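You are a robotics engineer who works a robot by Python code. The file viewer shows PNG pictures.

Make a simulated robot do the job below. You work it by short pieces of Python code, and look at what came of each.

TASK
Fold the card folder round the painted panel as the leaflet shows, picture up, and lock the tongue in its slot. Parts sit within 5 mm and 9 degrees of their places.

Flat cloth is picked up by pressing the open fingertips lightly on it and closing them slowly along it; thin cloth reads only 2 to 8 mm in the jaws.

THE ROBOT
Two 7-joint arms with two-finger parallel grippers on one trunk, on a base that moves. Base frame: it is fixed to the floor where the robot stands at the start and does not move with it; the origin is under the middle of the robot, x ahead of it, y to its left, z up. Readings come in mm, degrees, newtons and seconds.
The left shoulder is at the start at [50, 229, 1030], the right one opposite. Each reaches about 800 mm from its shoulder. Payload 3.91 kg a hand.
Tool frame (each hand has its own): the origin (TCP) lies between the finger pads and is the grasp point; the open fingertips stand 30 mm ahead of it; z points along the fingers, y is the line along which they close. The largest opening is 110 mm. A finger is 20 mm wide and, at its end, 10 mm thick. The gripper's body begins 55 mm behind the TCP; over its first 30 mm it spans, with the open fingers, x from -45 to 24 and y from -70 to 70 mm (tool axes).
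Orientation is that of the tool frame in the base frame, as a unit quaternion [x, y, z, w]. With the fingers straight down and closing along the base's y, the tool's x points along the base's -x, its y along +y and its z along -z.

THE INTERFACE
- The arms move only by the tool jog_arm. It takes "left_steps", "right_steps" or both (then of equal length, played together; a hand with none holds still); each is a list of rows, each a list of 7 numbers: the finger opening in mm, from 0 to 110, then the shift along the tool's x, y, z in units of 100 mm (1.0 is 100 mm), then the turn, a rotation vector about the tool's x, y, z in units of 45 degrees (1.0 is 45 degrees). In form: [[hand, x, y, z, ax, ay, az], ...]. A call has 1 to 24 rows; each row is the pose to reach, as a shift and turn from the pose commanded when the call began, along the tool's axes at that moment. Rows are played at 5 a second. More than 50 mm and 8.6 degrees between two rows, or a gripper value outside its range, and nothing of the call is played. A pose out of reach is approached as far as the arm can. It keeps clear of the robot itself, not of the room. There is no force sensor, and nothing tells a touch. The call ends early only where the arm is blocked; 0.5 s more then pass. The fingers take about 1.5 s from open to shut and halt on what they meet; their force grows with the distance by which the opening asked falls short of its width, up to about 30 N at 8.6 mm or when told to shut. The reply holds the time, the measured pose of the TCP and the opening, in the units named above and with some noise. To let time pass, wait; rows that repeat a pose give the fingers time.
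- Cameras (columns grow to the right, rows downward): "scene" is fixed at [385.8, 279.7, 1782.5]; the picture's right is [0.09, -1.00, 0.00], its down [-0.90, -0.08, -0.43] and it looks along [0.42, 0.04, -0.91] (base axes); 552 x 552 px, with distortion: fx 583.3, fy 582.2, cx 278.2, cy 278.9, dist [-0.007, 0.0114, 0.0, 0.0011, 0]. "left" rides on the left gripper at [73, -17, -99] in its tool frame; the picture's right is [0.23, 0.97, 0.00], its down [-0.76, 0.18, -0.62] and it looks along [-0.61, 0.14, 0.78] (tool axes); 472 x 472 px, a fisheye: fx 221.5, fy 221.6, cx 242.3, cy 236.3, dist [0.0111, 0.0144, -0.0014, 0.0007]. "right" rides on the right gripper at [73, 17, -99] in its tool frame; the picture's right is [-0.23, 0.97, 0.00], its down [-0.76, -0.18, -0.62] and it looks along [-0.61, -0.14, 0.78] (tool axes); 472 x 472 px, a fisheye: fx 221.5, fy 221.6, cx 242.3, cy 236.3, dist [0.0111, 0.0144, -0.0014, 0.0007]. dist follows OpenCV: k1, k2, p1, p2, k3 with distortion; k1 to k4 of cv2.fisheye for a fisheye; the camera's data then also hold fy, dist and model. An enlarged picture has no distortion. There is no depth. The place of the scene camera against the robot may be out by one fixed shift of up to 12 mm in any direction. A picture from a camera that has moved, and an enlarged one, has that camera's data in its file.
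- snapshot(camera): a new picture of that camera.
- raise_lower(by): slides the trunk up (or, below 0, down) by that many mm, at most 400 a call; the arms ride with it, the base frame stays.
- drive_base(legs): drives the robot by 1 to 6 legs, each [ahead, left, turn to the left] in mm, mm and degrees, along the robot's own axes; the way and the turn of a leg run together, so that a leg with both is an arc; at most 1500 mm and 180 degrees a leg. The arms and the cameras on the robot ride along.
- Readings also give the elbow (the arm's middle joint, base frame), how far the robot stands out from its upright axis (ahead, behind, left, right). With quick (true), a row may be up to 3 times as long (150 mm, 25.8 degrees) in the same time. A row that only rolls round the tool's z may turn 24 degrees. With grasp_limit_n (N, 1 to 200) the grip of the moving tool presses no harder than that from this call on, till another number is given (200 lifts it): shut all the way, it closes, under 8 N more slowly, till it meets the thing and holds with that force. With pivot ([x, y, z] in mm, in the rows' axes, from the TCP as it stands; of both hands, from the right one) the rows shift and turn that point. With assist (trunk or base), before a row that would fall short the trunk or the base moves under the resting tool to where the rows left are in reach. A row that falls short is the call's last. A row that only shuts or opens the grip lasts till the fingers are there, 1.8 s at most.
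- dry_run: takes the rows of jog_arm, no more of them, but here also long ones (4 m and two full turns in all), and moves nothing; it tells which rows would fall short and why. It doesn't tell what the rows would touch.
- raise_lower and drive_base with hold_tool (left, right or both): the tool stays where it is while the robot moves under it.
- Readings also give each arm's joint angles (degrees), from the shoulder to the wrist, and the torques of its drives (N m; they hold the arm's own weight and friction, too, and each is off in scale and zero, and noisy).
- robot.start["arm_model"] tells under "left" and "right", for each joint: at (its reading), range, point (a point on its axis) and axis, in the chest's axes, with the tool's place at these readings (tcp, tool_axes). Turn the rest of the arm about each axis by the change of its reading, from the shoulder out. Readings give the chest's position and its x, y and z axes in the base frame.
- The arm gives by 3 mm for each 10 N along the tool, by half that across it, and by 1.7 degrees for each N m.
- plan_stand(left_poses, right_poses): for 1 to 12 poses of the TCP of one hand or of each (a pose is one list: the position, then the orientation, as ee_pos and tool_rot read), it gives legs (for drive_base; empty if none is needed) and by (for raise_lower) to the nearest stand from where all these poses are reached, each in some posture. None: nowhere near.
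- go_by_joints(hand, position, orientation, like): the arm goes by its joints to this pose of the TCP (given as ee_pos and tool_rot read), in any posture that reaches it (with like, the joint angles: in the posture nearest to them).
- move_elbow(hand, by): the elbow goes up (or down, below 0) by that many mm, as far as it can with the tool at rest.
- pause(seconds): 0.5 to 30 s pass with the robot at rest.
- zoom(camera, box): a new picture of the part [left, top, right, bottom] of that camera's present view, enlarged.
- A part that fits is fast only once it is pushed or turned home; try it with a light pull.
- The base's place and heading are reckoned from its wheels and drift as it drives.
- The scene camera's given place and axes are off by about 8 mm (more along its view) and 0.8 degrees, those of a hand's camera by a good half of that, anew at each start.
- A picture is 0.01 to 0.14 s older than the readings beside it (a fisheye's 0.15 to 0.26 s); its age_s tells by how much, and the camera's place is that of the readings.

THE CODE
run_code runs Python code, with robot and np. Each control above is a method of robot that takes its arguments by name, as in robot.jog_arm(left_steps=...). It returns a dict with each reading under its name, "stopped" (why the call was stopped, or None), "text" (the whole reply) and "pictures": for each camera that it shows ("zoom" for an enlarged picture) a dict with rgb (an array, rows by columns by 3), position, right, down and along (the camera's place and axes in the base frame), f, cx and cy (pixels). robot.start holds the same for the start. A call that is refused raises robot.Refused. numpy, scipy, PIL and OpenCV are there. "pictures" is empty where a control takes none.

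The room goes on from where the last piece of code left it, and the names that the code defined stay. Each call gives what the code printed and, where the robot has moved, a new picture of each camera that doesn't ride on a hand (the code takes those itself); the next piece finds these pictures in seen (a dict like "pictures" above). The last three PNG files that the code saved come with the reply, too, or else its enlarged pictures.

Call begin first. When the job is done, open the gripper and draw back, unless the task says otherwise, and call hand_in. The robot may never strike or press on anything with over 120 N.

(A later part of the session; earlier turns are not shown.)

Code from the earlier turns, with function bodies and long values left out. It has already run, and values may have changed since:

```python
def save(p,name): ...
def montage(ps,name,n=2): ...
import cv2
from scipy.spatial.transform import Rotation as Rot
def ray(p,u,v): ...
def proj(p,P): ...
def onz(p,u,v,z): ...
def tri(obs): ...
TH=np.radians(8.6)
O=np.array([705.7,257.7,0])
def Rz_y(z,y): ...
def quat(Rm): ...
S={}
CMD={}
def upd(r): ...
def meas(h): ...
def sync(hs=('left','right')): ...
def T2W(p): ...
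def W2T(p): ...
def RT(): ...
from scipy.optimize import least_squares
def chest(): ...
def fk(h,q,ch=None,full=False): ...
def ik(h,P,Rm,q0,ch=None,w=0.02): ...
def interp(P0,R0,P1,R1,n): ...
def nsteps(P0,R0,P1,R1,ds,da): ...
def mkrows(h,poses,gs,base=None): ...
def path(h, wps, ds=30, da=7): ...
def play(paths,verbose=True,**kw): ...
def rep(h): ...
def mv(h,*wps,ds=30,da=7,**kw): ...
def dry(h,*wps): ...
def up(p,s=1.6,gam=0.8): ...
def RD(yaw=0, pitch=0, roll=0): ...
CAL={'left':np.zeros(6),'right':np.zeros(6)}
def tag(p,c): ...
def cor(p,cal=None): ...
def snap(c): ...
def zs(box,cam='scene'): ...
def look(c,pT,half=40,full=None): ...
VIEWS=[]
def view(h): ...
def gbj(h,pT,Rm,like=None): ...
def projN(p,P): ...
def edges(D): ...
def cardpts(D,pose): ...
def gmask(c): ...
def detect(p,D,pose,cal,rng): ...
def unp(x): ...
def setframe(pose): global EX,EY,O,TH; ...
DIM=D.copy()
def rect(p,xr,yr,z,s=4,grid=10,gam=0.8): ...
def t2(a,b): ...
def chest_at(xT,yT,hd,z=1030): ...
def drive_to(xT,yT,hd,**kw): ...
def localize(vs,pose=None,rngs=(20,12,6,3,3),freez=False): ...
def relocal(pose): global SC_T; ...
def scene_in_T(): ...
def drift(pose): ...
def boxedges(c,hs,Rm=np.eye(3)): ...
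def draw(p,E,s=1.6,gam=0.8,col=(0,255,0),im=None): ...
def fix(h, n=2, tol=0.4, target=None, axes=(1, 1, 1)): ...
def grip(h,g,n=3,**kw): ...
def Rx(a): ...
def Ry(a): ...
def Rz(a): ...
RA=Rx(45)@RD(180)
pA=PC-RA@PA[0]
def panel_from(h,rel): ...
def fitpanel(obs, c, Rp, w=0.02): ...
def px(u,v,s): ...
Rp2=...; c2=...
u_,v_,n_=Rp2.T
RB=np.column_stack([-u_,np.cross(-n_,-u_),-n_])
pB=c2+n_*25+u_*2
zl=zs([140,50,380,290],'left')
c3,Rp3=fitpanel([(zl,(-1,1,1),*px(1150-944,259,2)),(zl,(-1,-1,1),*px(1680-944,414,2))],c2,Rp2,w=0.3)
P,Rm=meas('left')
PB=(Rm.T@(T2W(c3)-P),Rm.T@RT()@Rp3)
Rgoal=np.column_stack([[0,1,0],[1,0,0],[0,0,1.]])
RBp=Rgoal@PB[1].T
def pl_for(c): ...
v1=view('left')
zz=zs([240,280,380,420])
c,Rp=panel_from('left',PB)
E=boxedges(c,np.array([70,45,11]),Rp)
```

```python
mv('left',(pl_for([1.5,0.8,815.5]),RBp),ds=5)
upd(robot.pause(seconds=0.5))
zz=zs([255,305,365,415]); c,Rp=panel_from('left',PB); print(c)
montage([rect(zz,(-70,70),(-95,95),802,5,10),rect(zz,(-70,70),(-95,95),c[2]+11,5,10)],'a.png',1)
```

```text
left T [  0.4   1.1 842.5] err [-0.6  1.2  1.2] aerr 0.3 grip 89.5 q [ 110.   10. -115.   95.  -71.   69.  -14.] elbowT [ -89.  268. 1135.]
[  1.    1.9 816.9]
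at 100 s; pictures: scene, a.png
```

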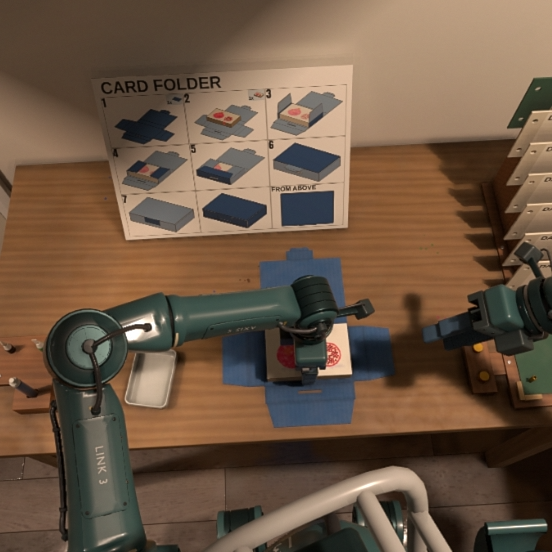

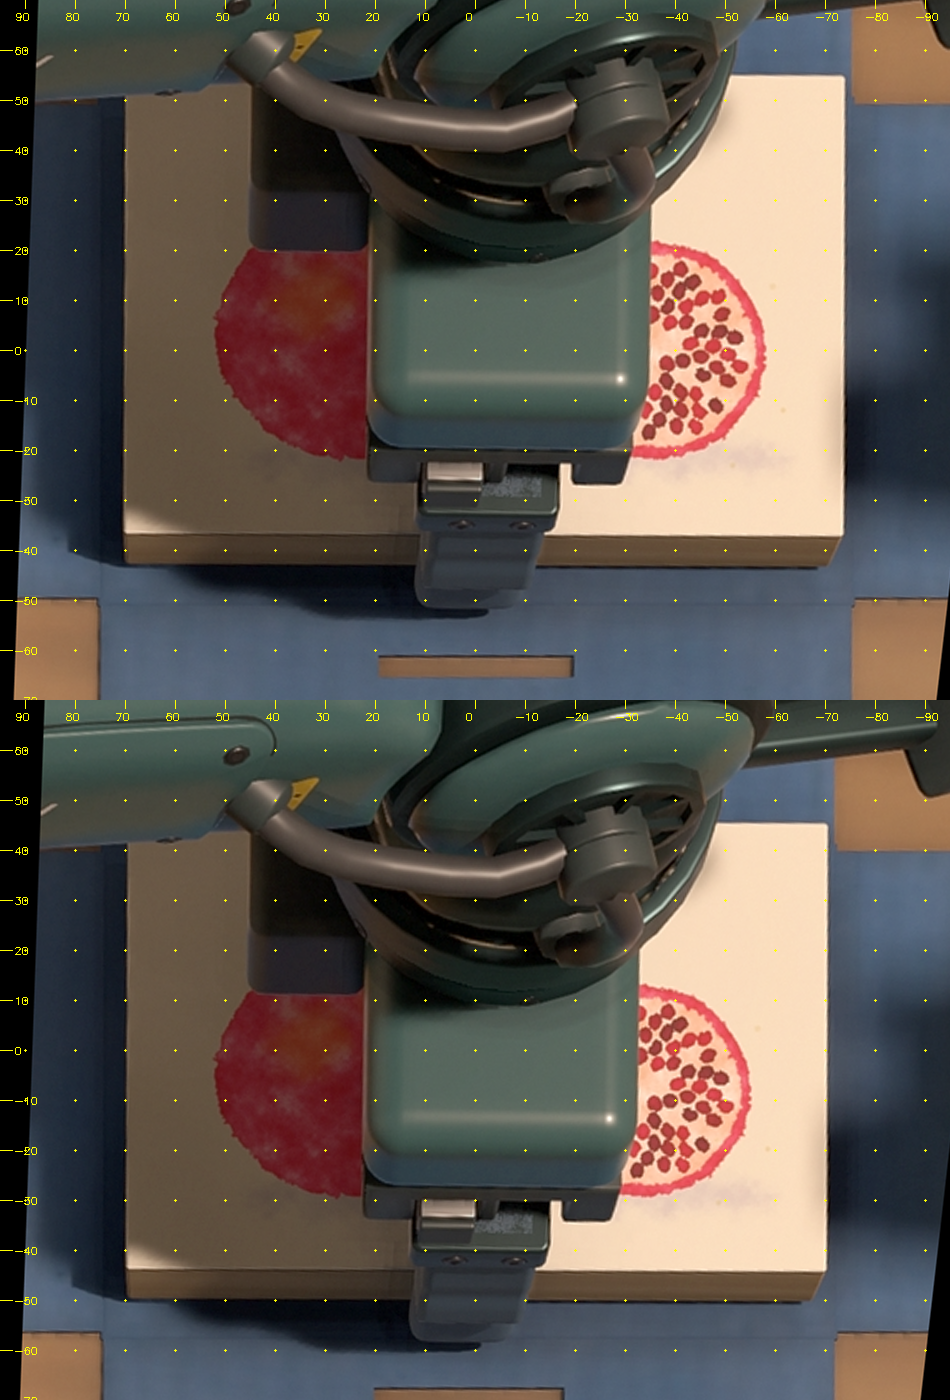

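```python
for z in [813,811.5,810.5]:
    mv('left',(pl_for([2.0,0.8,z]),RBp),ds=5)
grip('left',100)
mv('left',(pl_for([2.0,0.8,880]),RBp),ds=15)
mv('left',([-20,120,980],RD(60)))
zz=zs([255,305,365,415])
montage([rect(zz,(-70,70),(-95,95),824,5,10)],'a.png',1)
```

```text
left T [  1.9   0.9 839. ] err [0.4 1.  0.2] aerr 0.2 grip 89.5 q [ 110.   10. -115.   95.  -71.   69.  -14.] elbowT [ -85.  270. 1135.]
left T [  0.1   1.2 837.7] err [-1.4  1.3  0.4] aerr 0.2 grip 89.5 q [ 110.   10. -115.   95.  -71.   68.  -14.] elbowT [ -85.  270. 1135.]
left T [  0.1   1.2 837.6] err [-1.4  1.3  1.3] aerr 0.2 grip 89.5 q [ 110.   10. -115.   95.  -71.   68.  -14.] elbowT [ -85.  270. 1135.]
left T [  0.1   1.2 837.7] err [-1.4  1.3  1.4] aerr 0.2 grip 100.3 q [ 110.   10. -115.   95.  -71.   68.  -14.] elbowT [ -85.  270. 1135.]
left T [  2.1   0.7 906.4] err [0.5 0.8 0.6] aerr 0.1 grip 100.3 q [ 116.   12. -110.   94.  -65.   75.  -17.] elbowT [ -98.  276. 1165.]
left T [-20.2 121.  982.5] err [-0.2  1.   2.5] aerr 0.4 grip 100.3 q [ 123.   34. -105.  106.  -63.   88.  -53.] elbowT [-156.  387. 1175.]
at 105 s; pictures: scene, a.png
```

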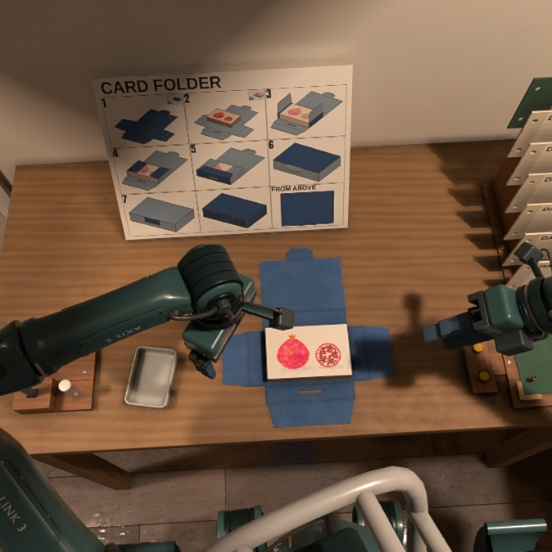

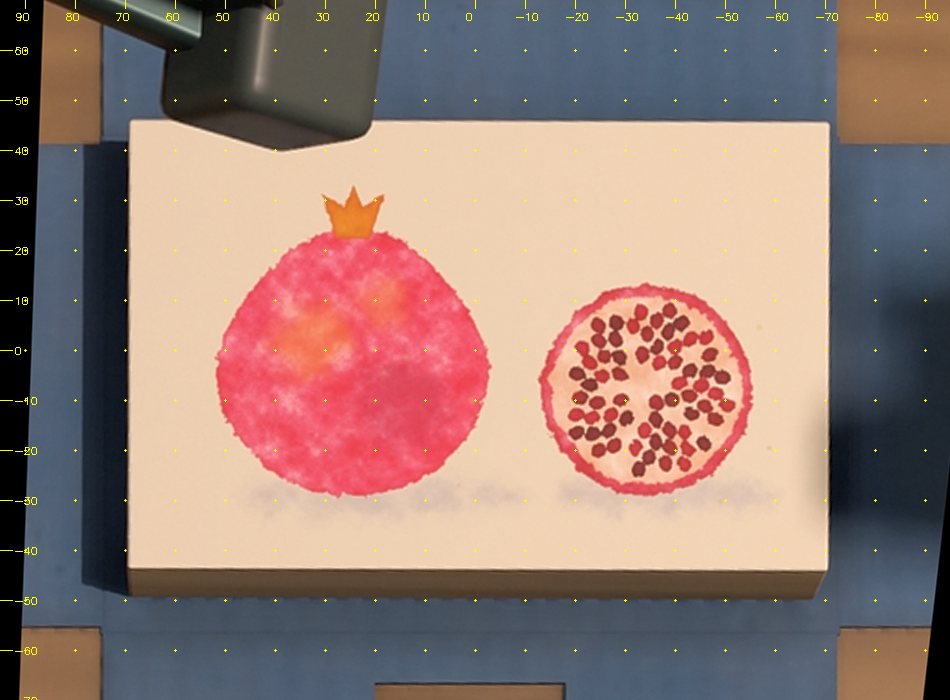

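```python
N0=len(VIEWS); V2=[]
V2.append(view('left'))
for w in [([20,20,950],RD(90)),([-30,20,950],RD(160)),([30,40,950],RD(0,10))]:
    mv('left',w); V2.append(view('left'))
mv('left',([-40,200,980],RD(45)))
for w in [([-40,-60,960],RD(180)),([-60,-10,930],RD(180,10)),([20,-20,950],RD(-90)),([40,-30,950],RD(-10,10)),([-30,-150,950],RD(-90))]:
    mv('right',w); V2.append(view('right'))
montage([up(v,1) for v in V2],'a.png',3)
```

```text
left T [ 19.5  19.3 950.6] err [-0.5 -0.7  0.6] aerr 0.3 grip 100.3 q [ 119.   14. -108.   89.  -62.   81.  -22.] elbowT [-110.  286. 1180.]
left T [-29.5  20.  950.9] err [ 0.5 -0.   0.9] aerr 0.3 grip 100.3 q [ 131.   13. -118.  101.  -51.   70.   50.] elbowT [-145.  284. 1230.]
left T [ 29.9  41.  951.7] err [-0.1  1.   1.7] aerr 0.2 grip 100.3 q [ 116.   20. -102.   98.  -76.   81. -106.] elbowT [-111.  320. 1163.]
left T [-40.5 200.9 983.6] err [-0.5  0.9  3.6] aerr 0.3 grip 100.3 q [ 126.   50. -107.  114.  -65.   91.  -74.] elbowT [-205.  455. 1158.]
right T [-39.1 -60.4 958.8] err [ 0.9 -0.4 -1.2] aerr 0.3 grip 42.6 q [ 129.   23. -114.  108.  -57.   75.   73.] elbowT [-141. -334. 1215.]
right T [-60.7  -9.9 929.9] err [-0.7  0.1 -0.1] aerr 0.3 grip 42.6 q [ 122.   14. -112.  101.  -51.   76.   74.] elbowT [-112. -287. 1196.]
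right T [ 21.1 -19.1 948.9] err [ 1.1  0.9 -1.1] aerr 0.1 grip 42.6 q [ 113.   17. -100.   90.  -68.   87.  -19.] elbowT [ -93. -297. 1148.]
right T [ 39.9 -31.  948.2] err [-0.1 -1.  -1.8] aerr 0.2 grip 42.6 q [110.  19. -97.  94. -81.  87. -95.] elbowT [ -93. -308. 1140.]
right T [ -29.3 -149.5  949.3] err [ 0.7  0.5 -0.7] aerr 0.2 grip 42.6 q [ 118.   42. -103.  113.  -69.   88.  -21.] elbowT [-156. -420. 1144.]
at 132 s; pictures: scene, a.png
```

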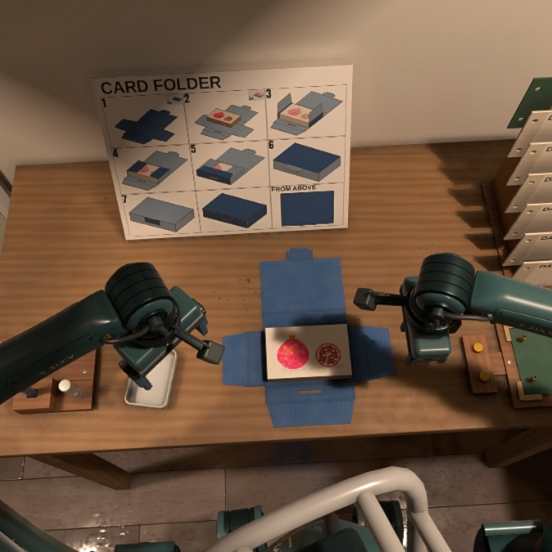

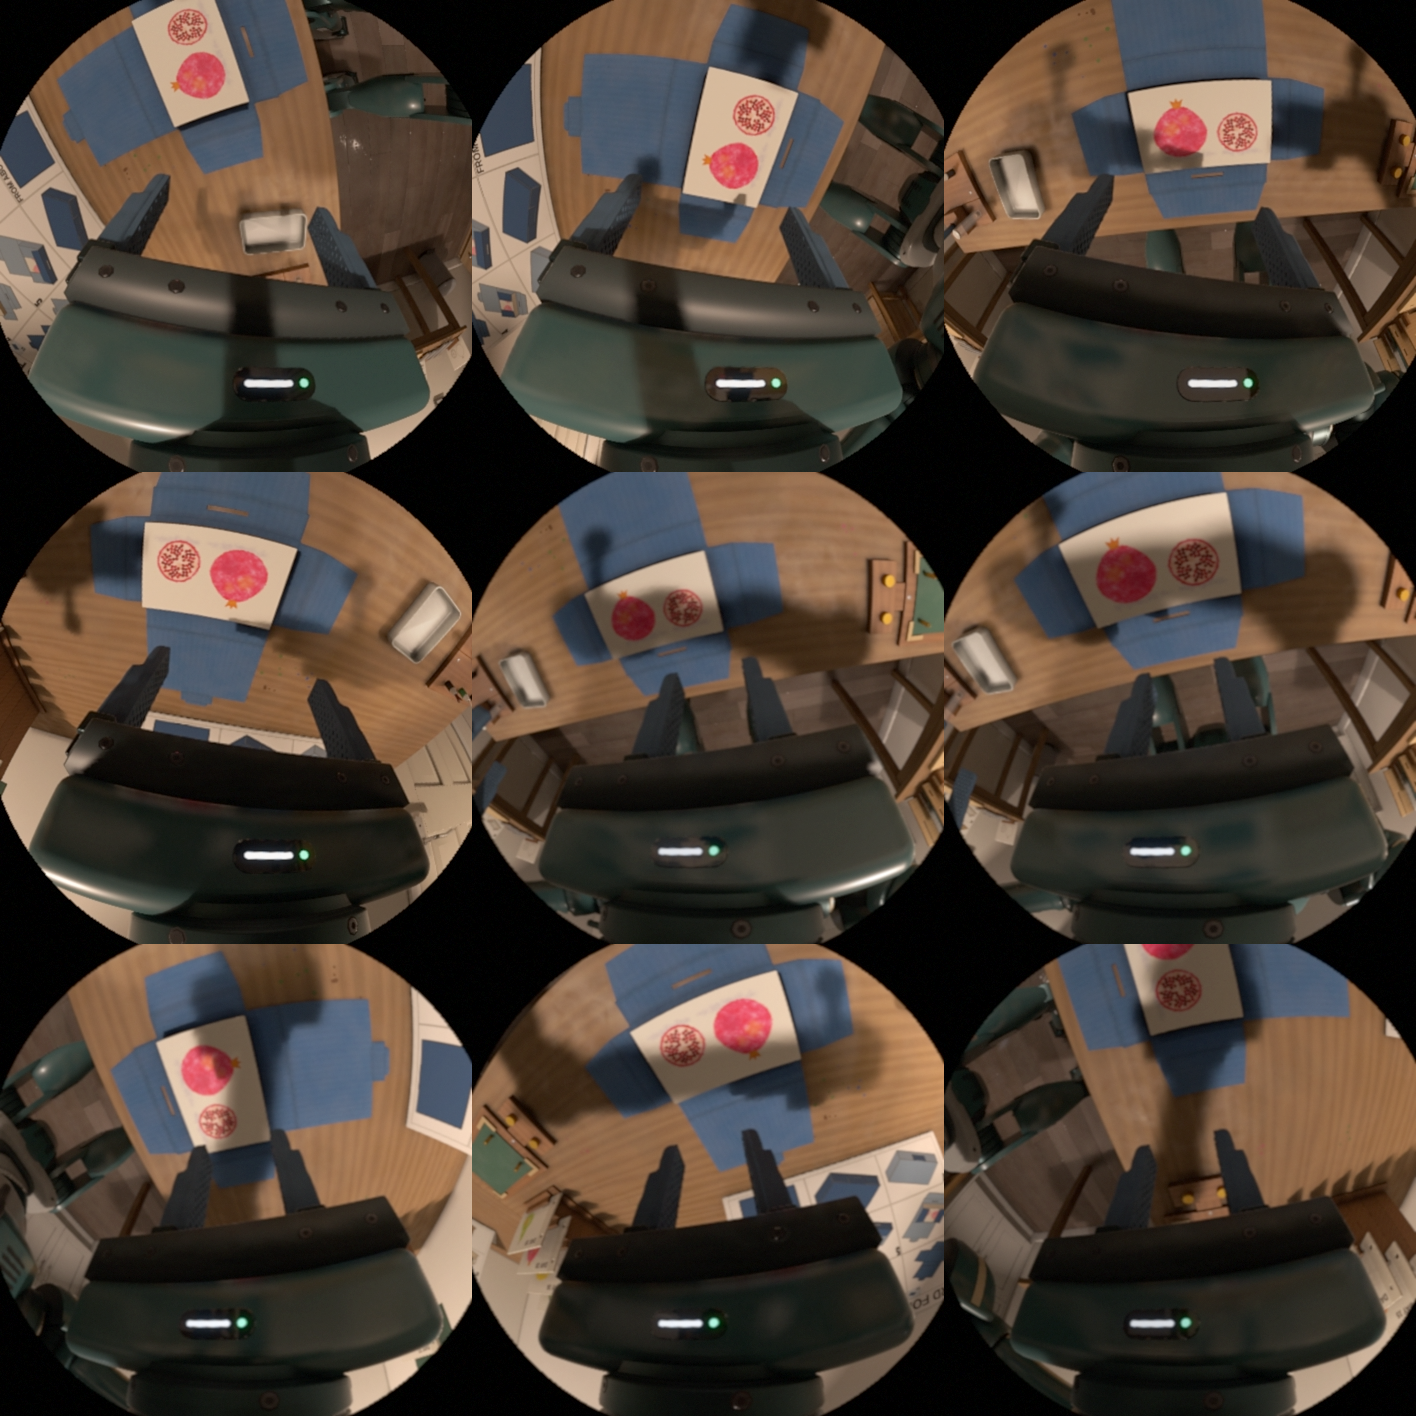

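```python
V1=VIEWS[:14]
pa=localize(V1,pose=[0,0,0,802]); pb=localize(V2,rngs=(6,3))
x=np.r_[pa[:3],pb[:3],802.,CAL['left'],CAL['right']]
def unp2(x): return np.r_[x[:3],x[6]],np.r_[x[3:6],x[6]],{'left':x[7:13],'right':x[13:19]}
for rng in [5,3]:
    a_,b_,cal=unp2(x); det=[detect(p,DIM,a_,cal[p['cam']],rng) for p in V1]+[detect(p,DIM,b_,cal[p['cam']],rng) for p in V2]
    def res(x):
        a_,b_,cal=unp2(x); A=cardpts(DIM,a_)[0]; B=cardpts(DIM,b_)[0]; r=[]
        for i,(p,d) in enumerate(zip(V1+V2,det)):
            if len(d): r.append(((projN(cor(p,cal[p['cam']]),(A if i<14 else B)[d[:,0].astype(int)])-d[:,1:3])*d[:,3:5]).sum(1))
        return np.r_[np.concatenate(r),x[7:]/np.tile([4,4,4,.5,.5,.5],2)]
    s=least_squares(res,x,loss='soft_l1',f_scale=0.5); x=s.x
    print(np.median(np.abs(s.fun)))
a_,b_,cal=unp2(x); print(a_,b_,{k:v.round(2).tolist() for k,v in cal.items()})
old=dict(CAL); CAL.update({k:v.copy() for k,v in cal.items()})
for v in V2:
    print(v['cam'],end=' '); localize([v],pose=b_,rngs=(3,3),freez=True)
```

```text
pose [0.32, -0.56, 0.04, 802.0] [129, 129, 139, 159, 119, 129, 129, 128, 140, 123, 152, 128, 128, 136] med 0.29
pose [0.59, 0.53, 0.22, 802.0] [105, 162, 132, 132, 128, 113, 145, 116, 85] med 0.60
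0.35717589329522587
0.3564920443954051
[  0.3  -1.    0.4 801.6] [  0.5   0.2   0.5 801.6] {'left': [-3.25, -2.16, -2.58, -0.35, 0.34, -0.34], 'right': [2.27, 1.41, -4.7, -0.35, -0.1, -0.36]}
left pose [-0.2, 0.27, 0.5, 801.13] [104] med 0.10
left pose [0.58, 0.86, 0.44, 801.7] [164] med 0.14
left pose [0.07, 0.39, 0.31, 802.31] [133] med 0.12
left pose [0.73, 0.23, 0.3, 801.76] [134] med 0.08
right pose [0.68, -0.19, 0.56, 802.13] [126] med 0.09
right pose [0.79, -0.79, 0.59, 800.52] [111] med 0.15
right pose [1.31, 0.56, 0.56, 802.29] [146] med 0.17
right pose [0.81, -0.83, 0.49, 800.95] [116] med 0.08
right pose [-0.27, 0.62, 0.42, 801.96] [85] med 0.08
at 132 s; pictures: none, as the robot has not moved
```

```python
drift(b_)
def tor(h): return np.array(S[h+'_joint torques'])
mv('right',([0,-133,870],RD(-90),102),([0,-133,836],None),ds=15)
for z in [833,831.5,830,829,828,827]:
    mv('right',([0,-133,z],None),verbose=False); print(z,W2T(meas('right')[0]),tor('right'))
    if W2T(meas('right')[0])[2]-z>1.8: break
v1=view('right'); zz=look('right',[0,-133,801],110,v1)
montage([up(v1,1.8),up(zz,1.8)],'a.png',2)
```

```text
right T [   0.1 -133.1  835. ] err [ 0.1 -0.1 -1. ] aerr 0.3 grip 101.8 q [ 105.   37. -110.  108.  -82.   76.  -21.] elbowT [-124. -400. 1094.]
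833 [   0.8 -133.3  833.1] [12.5  0.3  5.2 -0.8  0.1 -0.2  0.1]
831.5 [  -0.1 -131.5  830.7] [12.7  0.4  5.3 -0.7  0.1 -0.2  0.1]
830 [   0.9 -132.3  831. ] [12.   0.8  4.9 -0.7  0.2 -0.2 -0. ]
829 [   0.9 -132.3  831. ] [10.5  0.5  4.3 -0.7  0.  -0.4 -0. ]
at 137 s; pictures: scene, a.png
```

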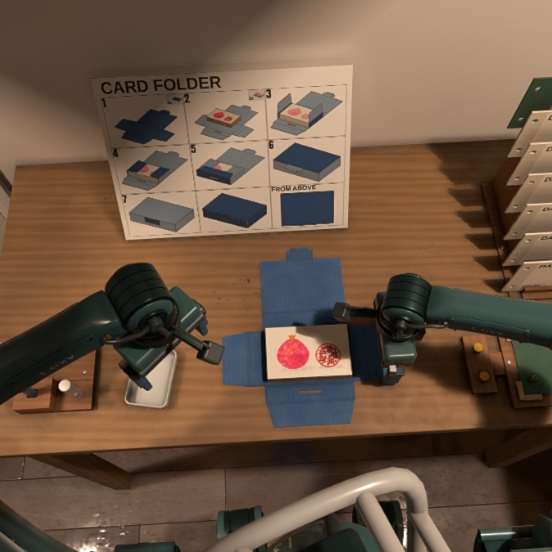

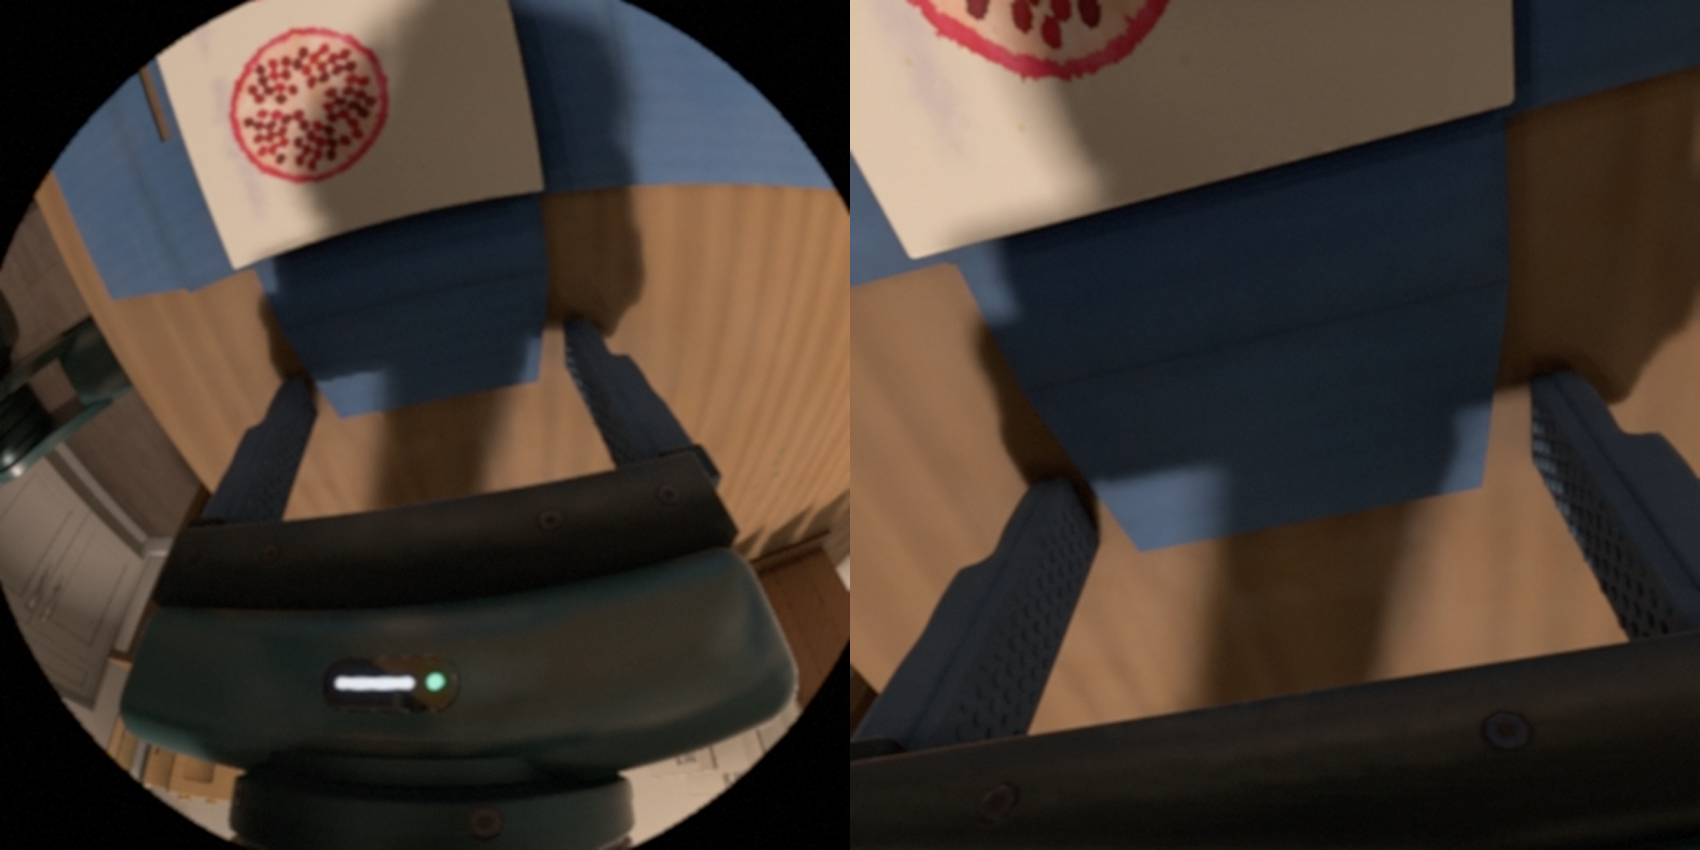

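```python
mv('right',([0,-133,829.8],None),verbose=False)
grip('right',0,grasp_limit_n=10)
def curT(h): P,Rm=CMD[h]; return W2T(P),RT().T@Rm
def arc(p,Rm,piv,axis,a0,a1,step=5,k=1.0):
    n=int(np.ceil(abs(a1-a0)/step)); out=[]; piv=np.array(piv,float); axis=np.array(axis,float)
    for a in np.linspace(a0,a1,n+1)[1:]:
        Q=Rot.from_rotvec(axis*np.radians(a)).as_matrix(); out.append((piv+Q@(p-piv),Q@Rm))
    return out
p0,R0=np.array([0,-132.3,830.9]),RD(-90)
if S['right_gripper_width']>80:
    mv('right',*arc(p0,R0,[0,-75,801.6],[-1,0,0],0,12,3))
v1=view('right'); zl=look('left',[0,-110,810],50); zz=zs([310,300,420,410])
montage([up(v1,1.3),up(zl,1.3),up(zz,1.1)],'a.png',3)
```

```text
right T [   0.9 -132.2  831. ] err [0.9 0.8 1.2] aerr 0.2 grip 89.9 q [ 104.   37. -110.  108.  -82.   76.  -21.] elbowT [-124. -398. 1094.]
right T [   1.3 -126.   841.4] err [ 1.3 -1.  -0.8] aerr 0.1 grip 78.5 q [ 107.   28. -112.  105.  -82.   85.  -17.] elbowT [-103. -356. 1109.]
at 141 s; pictures: scene, a.png
```

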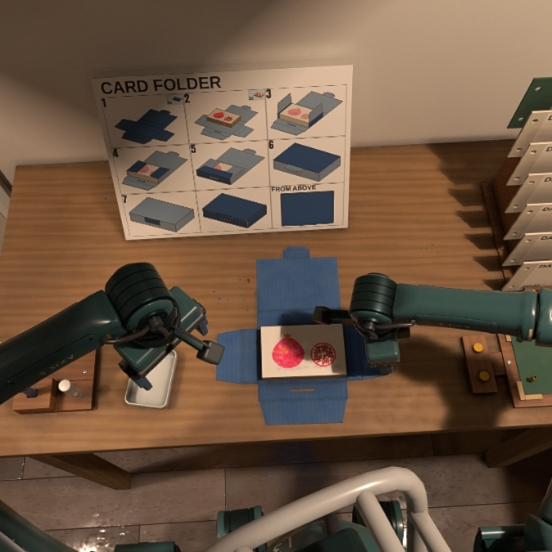

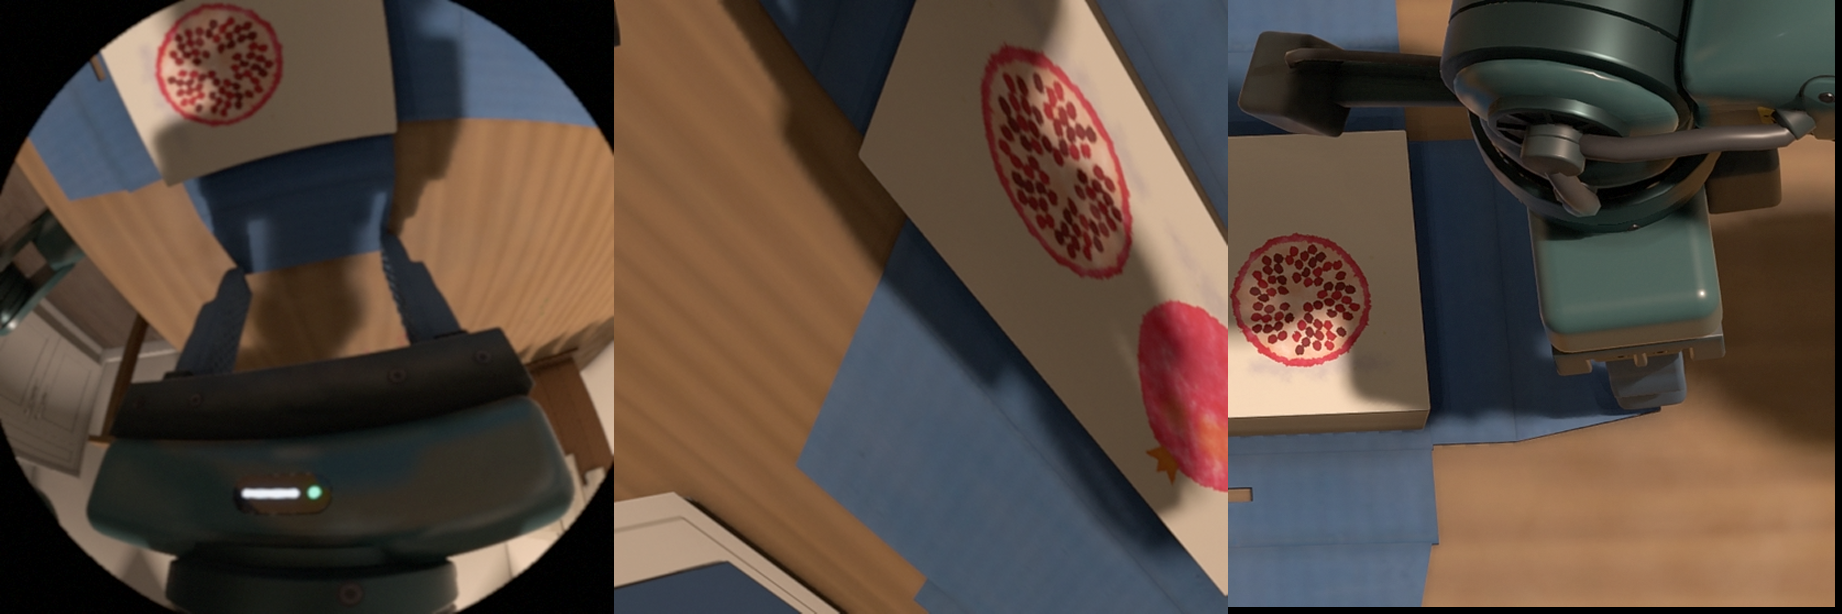

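```python
mv('right',([0,-128,880],RD(-90),106))
mv('right',([0,-100,930],RD(-90),106))
v1=view('right'); zz=zs([205,235,410,440])
p1=localize([v1],pose=[0,10,0,802]); p2=localize([zz],pose=p1,rngs=(8,4,3))
montage([up(v1,1.8),up(zz,1.6)],'a.png',2)
```

```text
right T [   1.7 -128.1  879.6] err [ 1.7 -0.1 -0.4] aerr 0.3 grip 105.7 q [ 108.   37. -106.  108.  -78.   81.  -22.] elbowT [-128. -397. 1112.]
right T [ -1.2 -99.7 929.2] err [-1.2  0.3 -0.8] aerr 0.3 grip 105.7 q [ 113.   32. -103.  104.  -71.   85.  -20.] elbowT [-123. -374. 1138.]
pose [3.51, 9.41, -1.15, 802.0] [99] med 0.15
pose [3.43, 10.35, -1.32, 802.0] [154] med 0.10
at 146 s; pictures: scene, a.png
```

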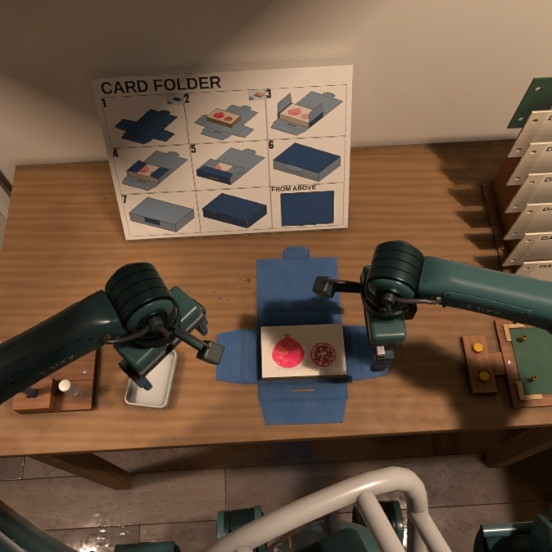

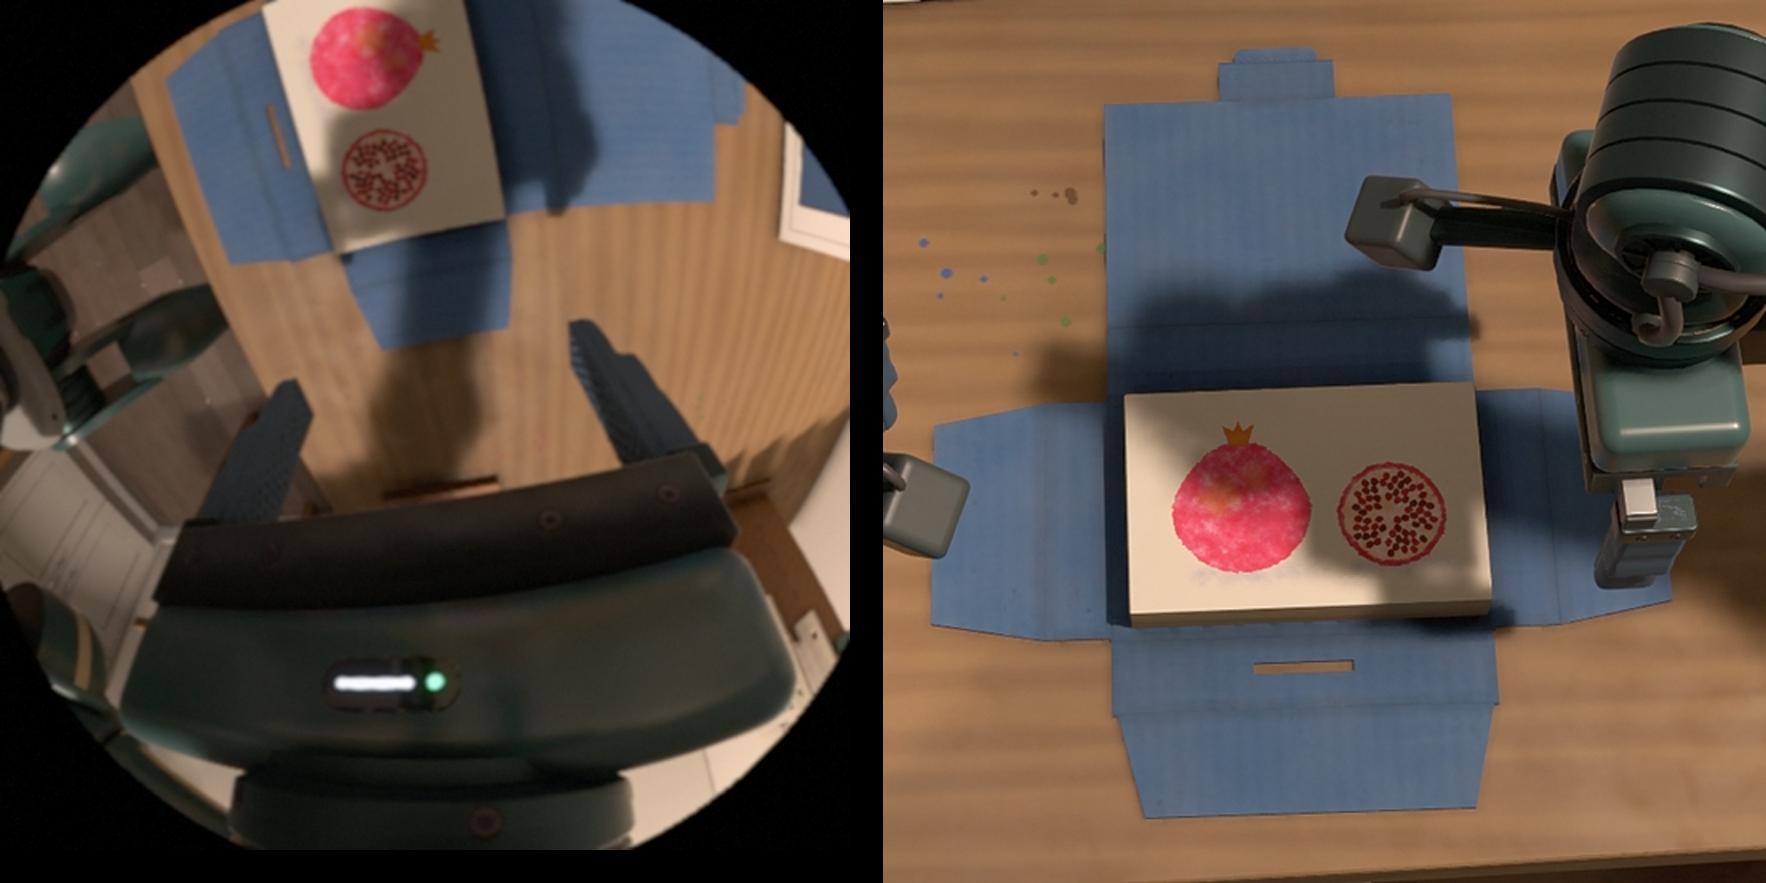

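```python
TAB=(O.copy(),TH)
setframe((p1+p2)/2)
def RZX(z,x):
    z=np.array(z,float); z/=np.linalg.norm(z); x=np.array(x,float); x=x-z*(x@z); x/=np.linalg.norm(x); return np.column_stack([x,np.cross(z,x),z])
RL=Rx(-75)@RD(-90)
print(RL)
mv('right',([-20,-170,880],RD(-90),30))
dry('left',([-40,150,980],RD(-45)),([-30,80,950],Rx(-40)@RD(-90)),([-30,20,890],RL))
```

```text
[[-0.   1.   0. ]
 [ 0.3  0.  -1. ]
 [-1.  -0.  -0.3]]
right T [ -21.  -169.6  878.7] err [-1.   0.4 -1.3] aerr 0.3 grip 92.6 q [ 110.   44. -108.  115.  -78.   81.  -21.] elbowT [-143. -443. 1115.]
left hand would fall short: row 2, 3 (row 2: joint 7 at its end (1 is at the shoulder); short by 42.0 mm and 34.0 degrees; another posture of the arm reaches the last pose; with assist the robot looks for a place from which the rows are in reach)
at 147 s; pictures: scene
```

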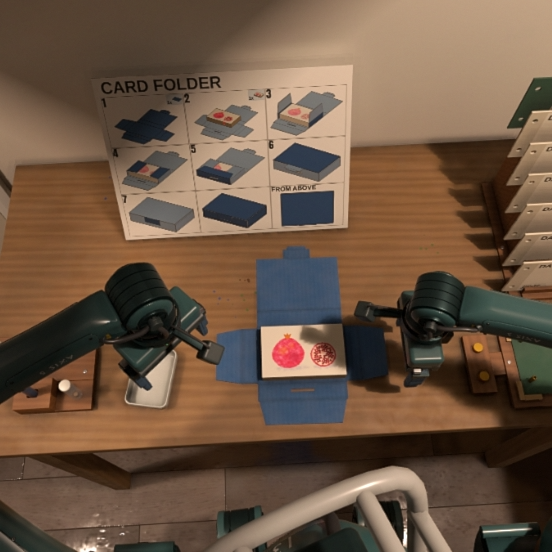

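```python
mv('left',([-10,170,990],Rx(-45)@RD(0)))
camL=W2T(snap('left')['position']); print(camL)
tip=np.array([-60,30,930.]); d=camL-tip; d/=np.linalg.norm(d)
zR=np.array([0.3,0.7,-0.6]); zR-=d*(zR@d); RR=RZX(zR,d); print(RR)
dry('right',([-40,-100,950],None),(tip-RR[:,2]*30,RR))
```

```text
left T [-10.1 170.7 992.1] err [-0.1  0.7  2.1] aerr 0.2 grip 100.3 q [ 107.   64.  -94.  106.  -45.   69. -142.] elbowT [-246.  486. 1077.]
[ -84.4  229.8 1072.9]
[[-0.1  0.9  0.3]
 [ 0.8 -0.1  0.6]
 [ 0.6  0.3 -0.7]]
every row is in reach
at 151 s; pictures: scene
```

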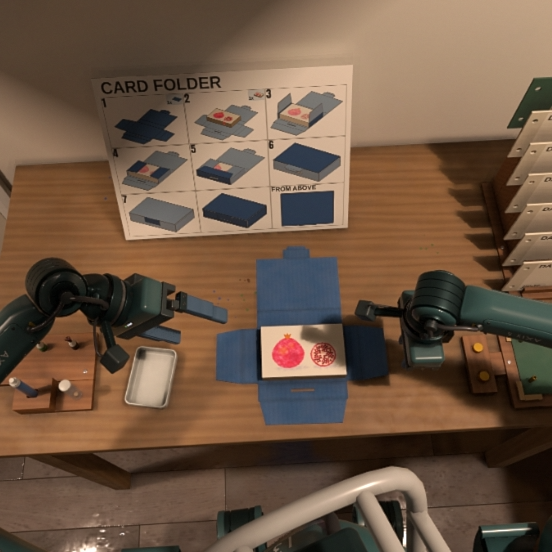

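```python
mv('right',([-40,-100,950],None,16),(tip-RR[:,2]*30,RR),grasp_limit_n=30)
v1=view('left'); zl=look('left',tip-RR[:,2]*15,39,v1)
P,Rm=meas('right')
def rect_plane(p,c,ax,ay,xr,yr,s=12,grid=5,gam=0.6):
    q=cor(p); X,Y=np.meshgrid(np.arange(xr[0],xr[1],1/s),np.arange(yr[0],yr[1],1/s))
    uv=projN(q,c+X.reshape(-1,1)*ax+Y.reshape(-1,1)*ay).reshape(X.shape+(2,)).astype(np.float32)
    im=cv2.remap(up(p,1,gam),uv[...,0],uv[...,1],cv2.INTER_CUBIC)
    for gx in np.arange(np.ceil(xr[0]/grid)*grid,xr[1],grid):
        c_=int(round((gx-xr[0])*s)); cv2.putText(im,'%d'%gx,(c_-10,12),0,0.35,(255,255,0),1)
        for gy in np.arange(np.ceil(yr[0]/grid)*grid,yr[1],grid):
            r_=int(round((gy-yr[0])*s)); cv2.circle(im,(c_,r_),1,(255,255,0),-1)
            if gx==np.ceil(xr[0]/grid)*grid: cv2.putText(im,'%d'%abs(gy),(2,r_+4),0,0.35,(255,255,0),1)
    return im
montage([rect_plane(zl,P+Rm[:,0]*9,Rm[:,1],Rm[:,2],(-35,35),(-25,40)),up(v1,1.6)],'a.png',2)
```

```text
right T [-70.7  13.8 950.8] err [-0.6  1.  -1.6] aerr 0.2 grip 15.8 q [ 110.   34.  -97.  131. -105.   52.   21.] elbowT [-118. -392. 1129.]
at 154 s; pictures: scene, a.png
```

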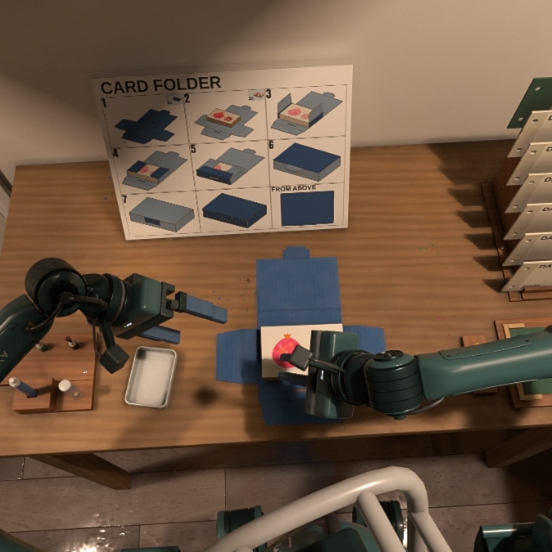

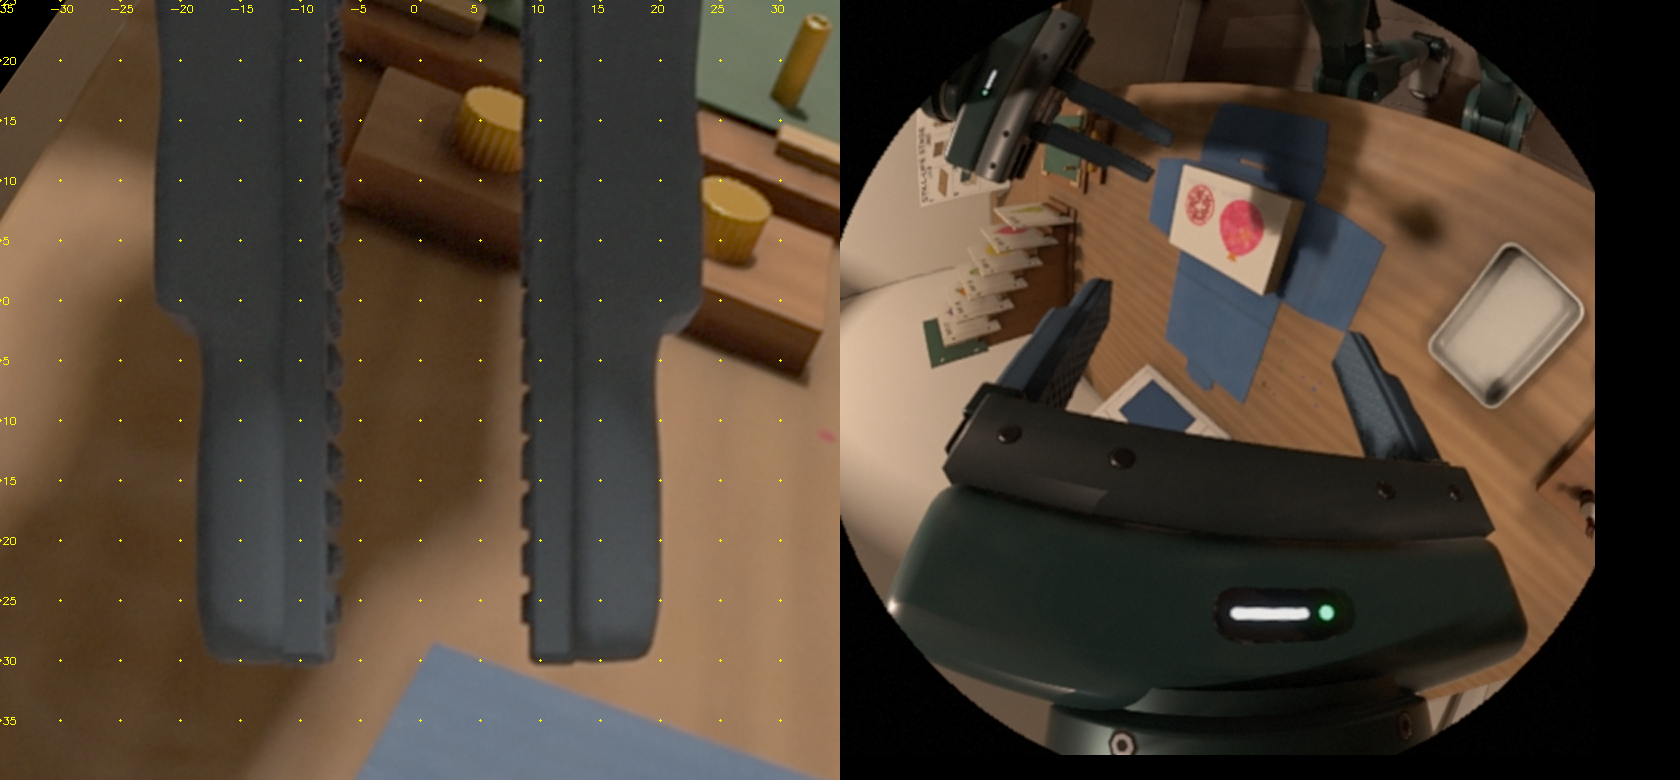

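```python
mv('right',([0,-91,900],RD(-90),108),([0,-91,838],None),ds=25)
mv('right',([0,-91,833],None))
v1=view('right'); p1=localize([v1],rngs=(6,3))
zz=look('right',[0,-91,801],110,v1)
montage([up(v1,1.8),up(zz,1.8)],'a.png',2)
```

```text
right T [  0.  -90.  837.4] err [ 0.   1.  -0.6] aerr 0.2 grip 107.7 q [ 105.   27. -110.  104.  -80.   75.  -15.] elbowT [ -95. -363. 1104.]
right T [ -0.4 -90.1 832.9] err [-0.4  0.9 -0.1] aerr 0.1 grip 107.7 q [ 104.   27. -110.  104.  -80.   74.  -15.] elbowT [ -94. -364. 1102.]
pose [0.73, 0.25, -0.13, 802.0] [62] med 0.11
at 158 s; pictures: scene, a.png
```

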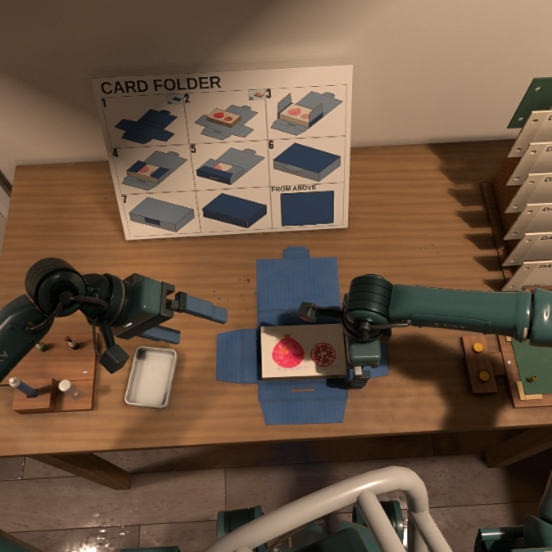

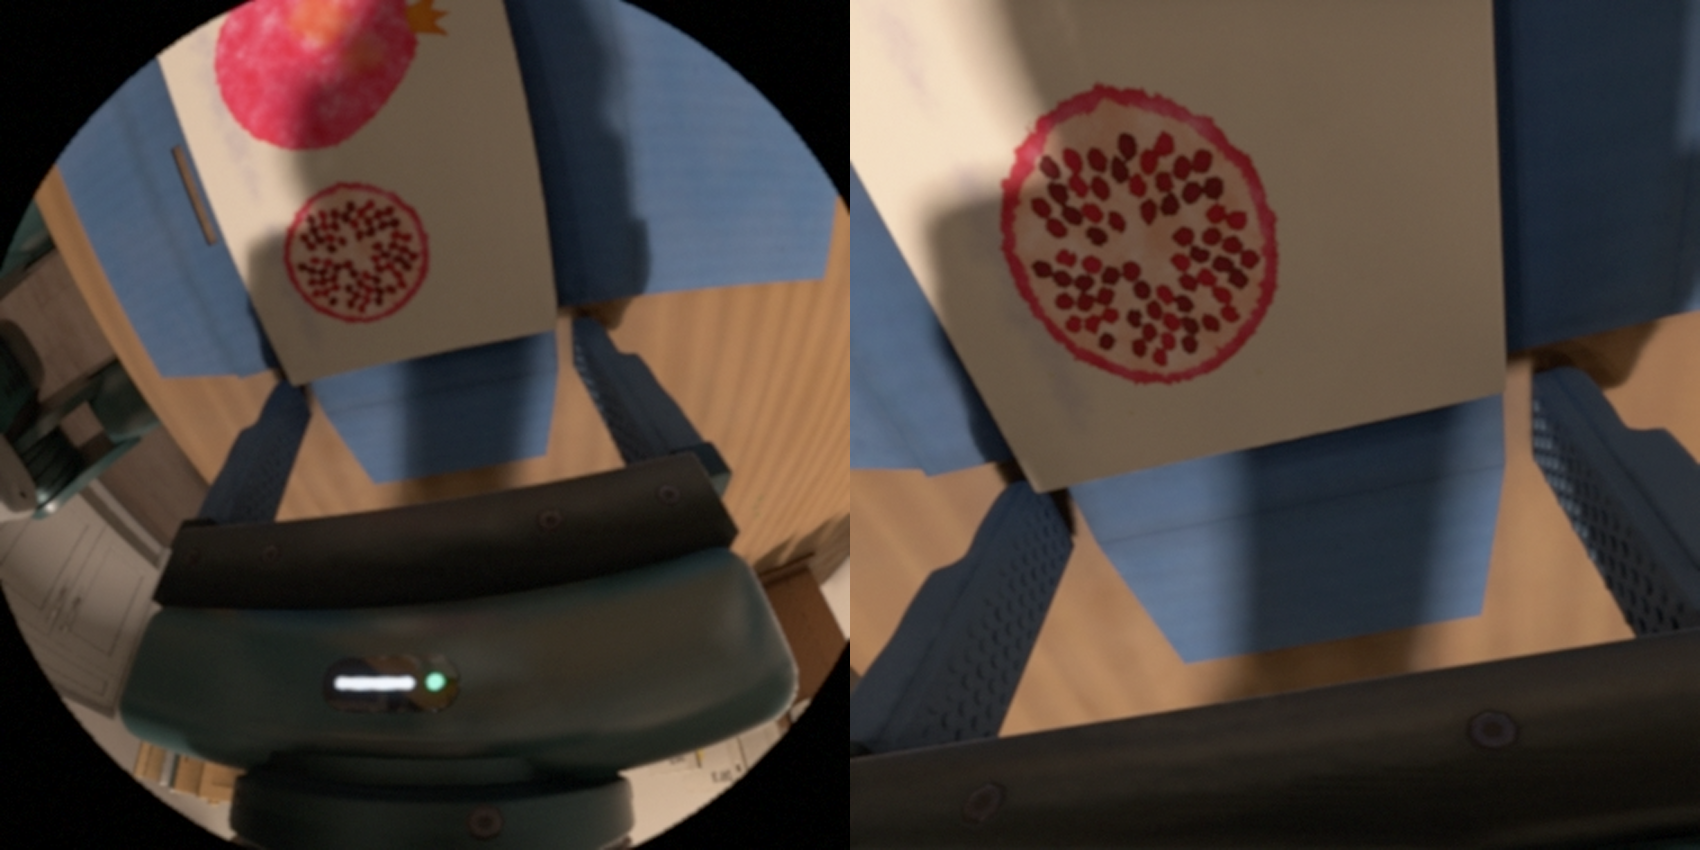

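```python
mv('right',([0.7,-96,833],None),([0.7,-96,829.7],None),ds=2)
grip('right',0,n=6,grasp_limit_n=5)
ims=[up(zs([130,100,400,300],'right'),1.2)]
for dz in [2,4]:
    mv('right',([0.7,-96,831+dz],None),ds=1)
    ims.append(up(zs([130,100,400,300],'right'),1.2))
montage(ims,'a.png',3)
```

```text
right T [  1.1 -95.1 831. ] err [0.4 0.9 1.3] aerr 0.1 grip 107.7 q [ 104.   28. -110.  104.  -81.   74.  -16.] elbowT [ -95. -368. 1101.]
right T [  1.1 -95.1 831. ] err [0.4 0.9 1.3] aerr 0.1 grip 98.2 q [ 104.   28. -110.  104.  -81.   74.  -16.] elbowT [ -95. -368. 1101.]
right T [  2.  -96.4 831.9] err [ 1.3 -0.4 -1.1] aerr 0.3 grip 98.2 q [ 104.   28. -110.  104.  -81.   74.  -16.] elbowT [ -96. -368. 1101.]
right T [  2.3 -95.5 832.7] err [ 1.6  0.5 -2.3] aerr 0.3 grip 98.2 q [ 104.   28. -110.  104.  -81.   74.  -16.] elbowT [ -98. -369. 1098.]
at 163 s; pictures: scene, a.png
```

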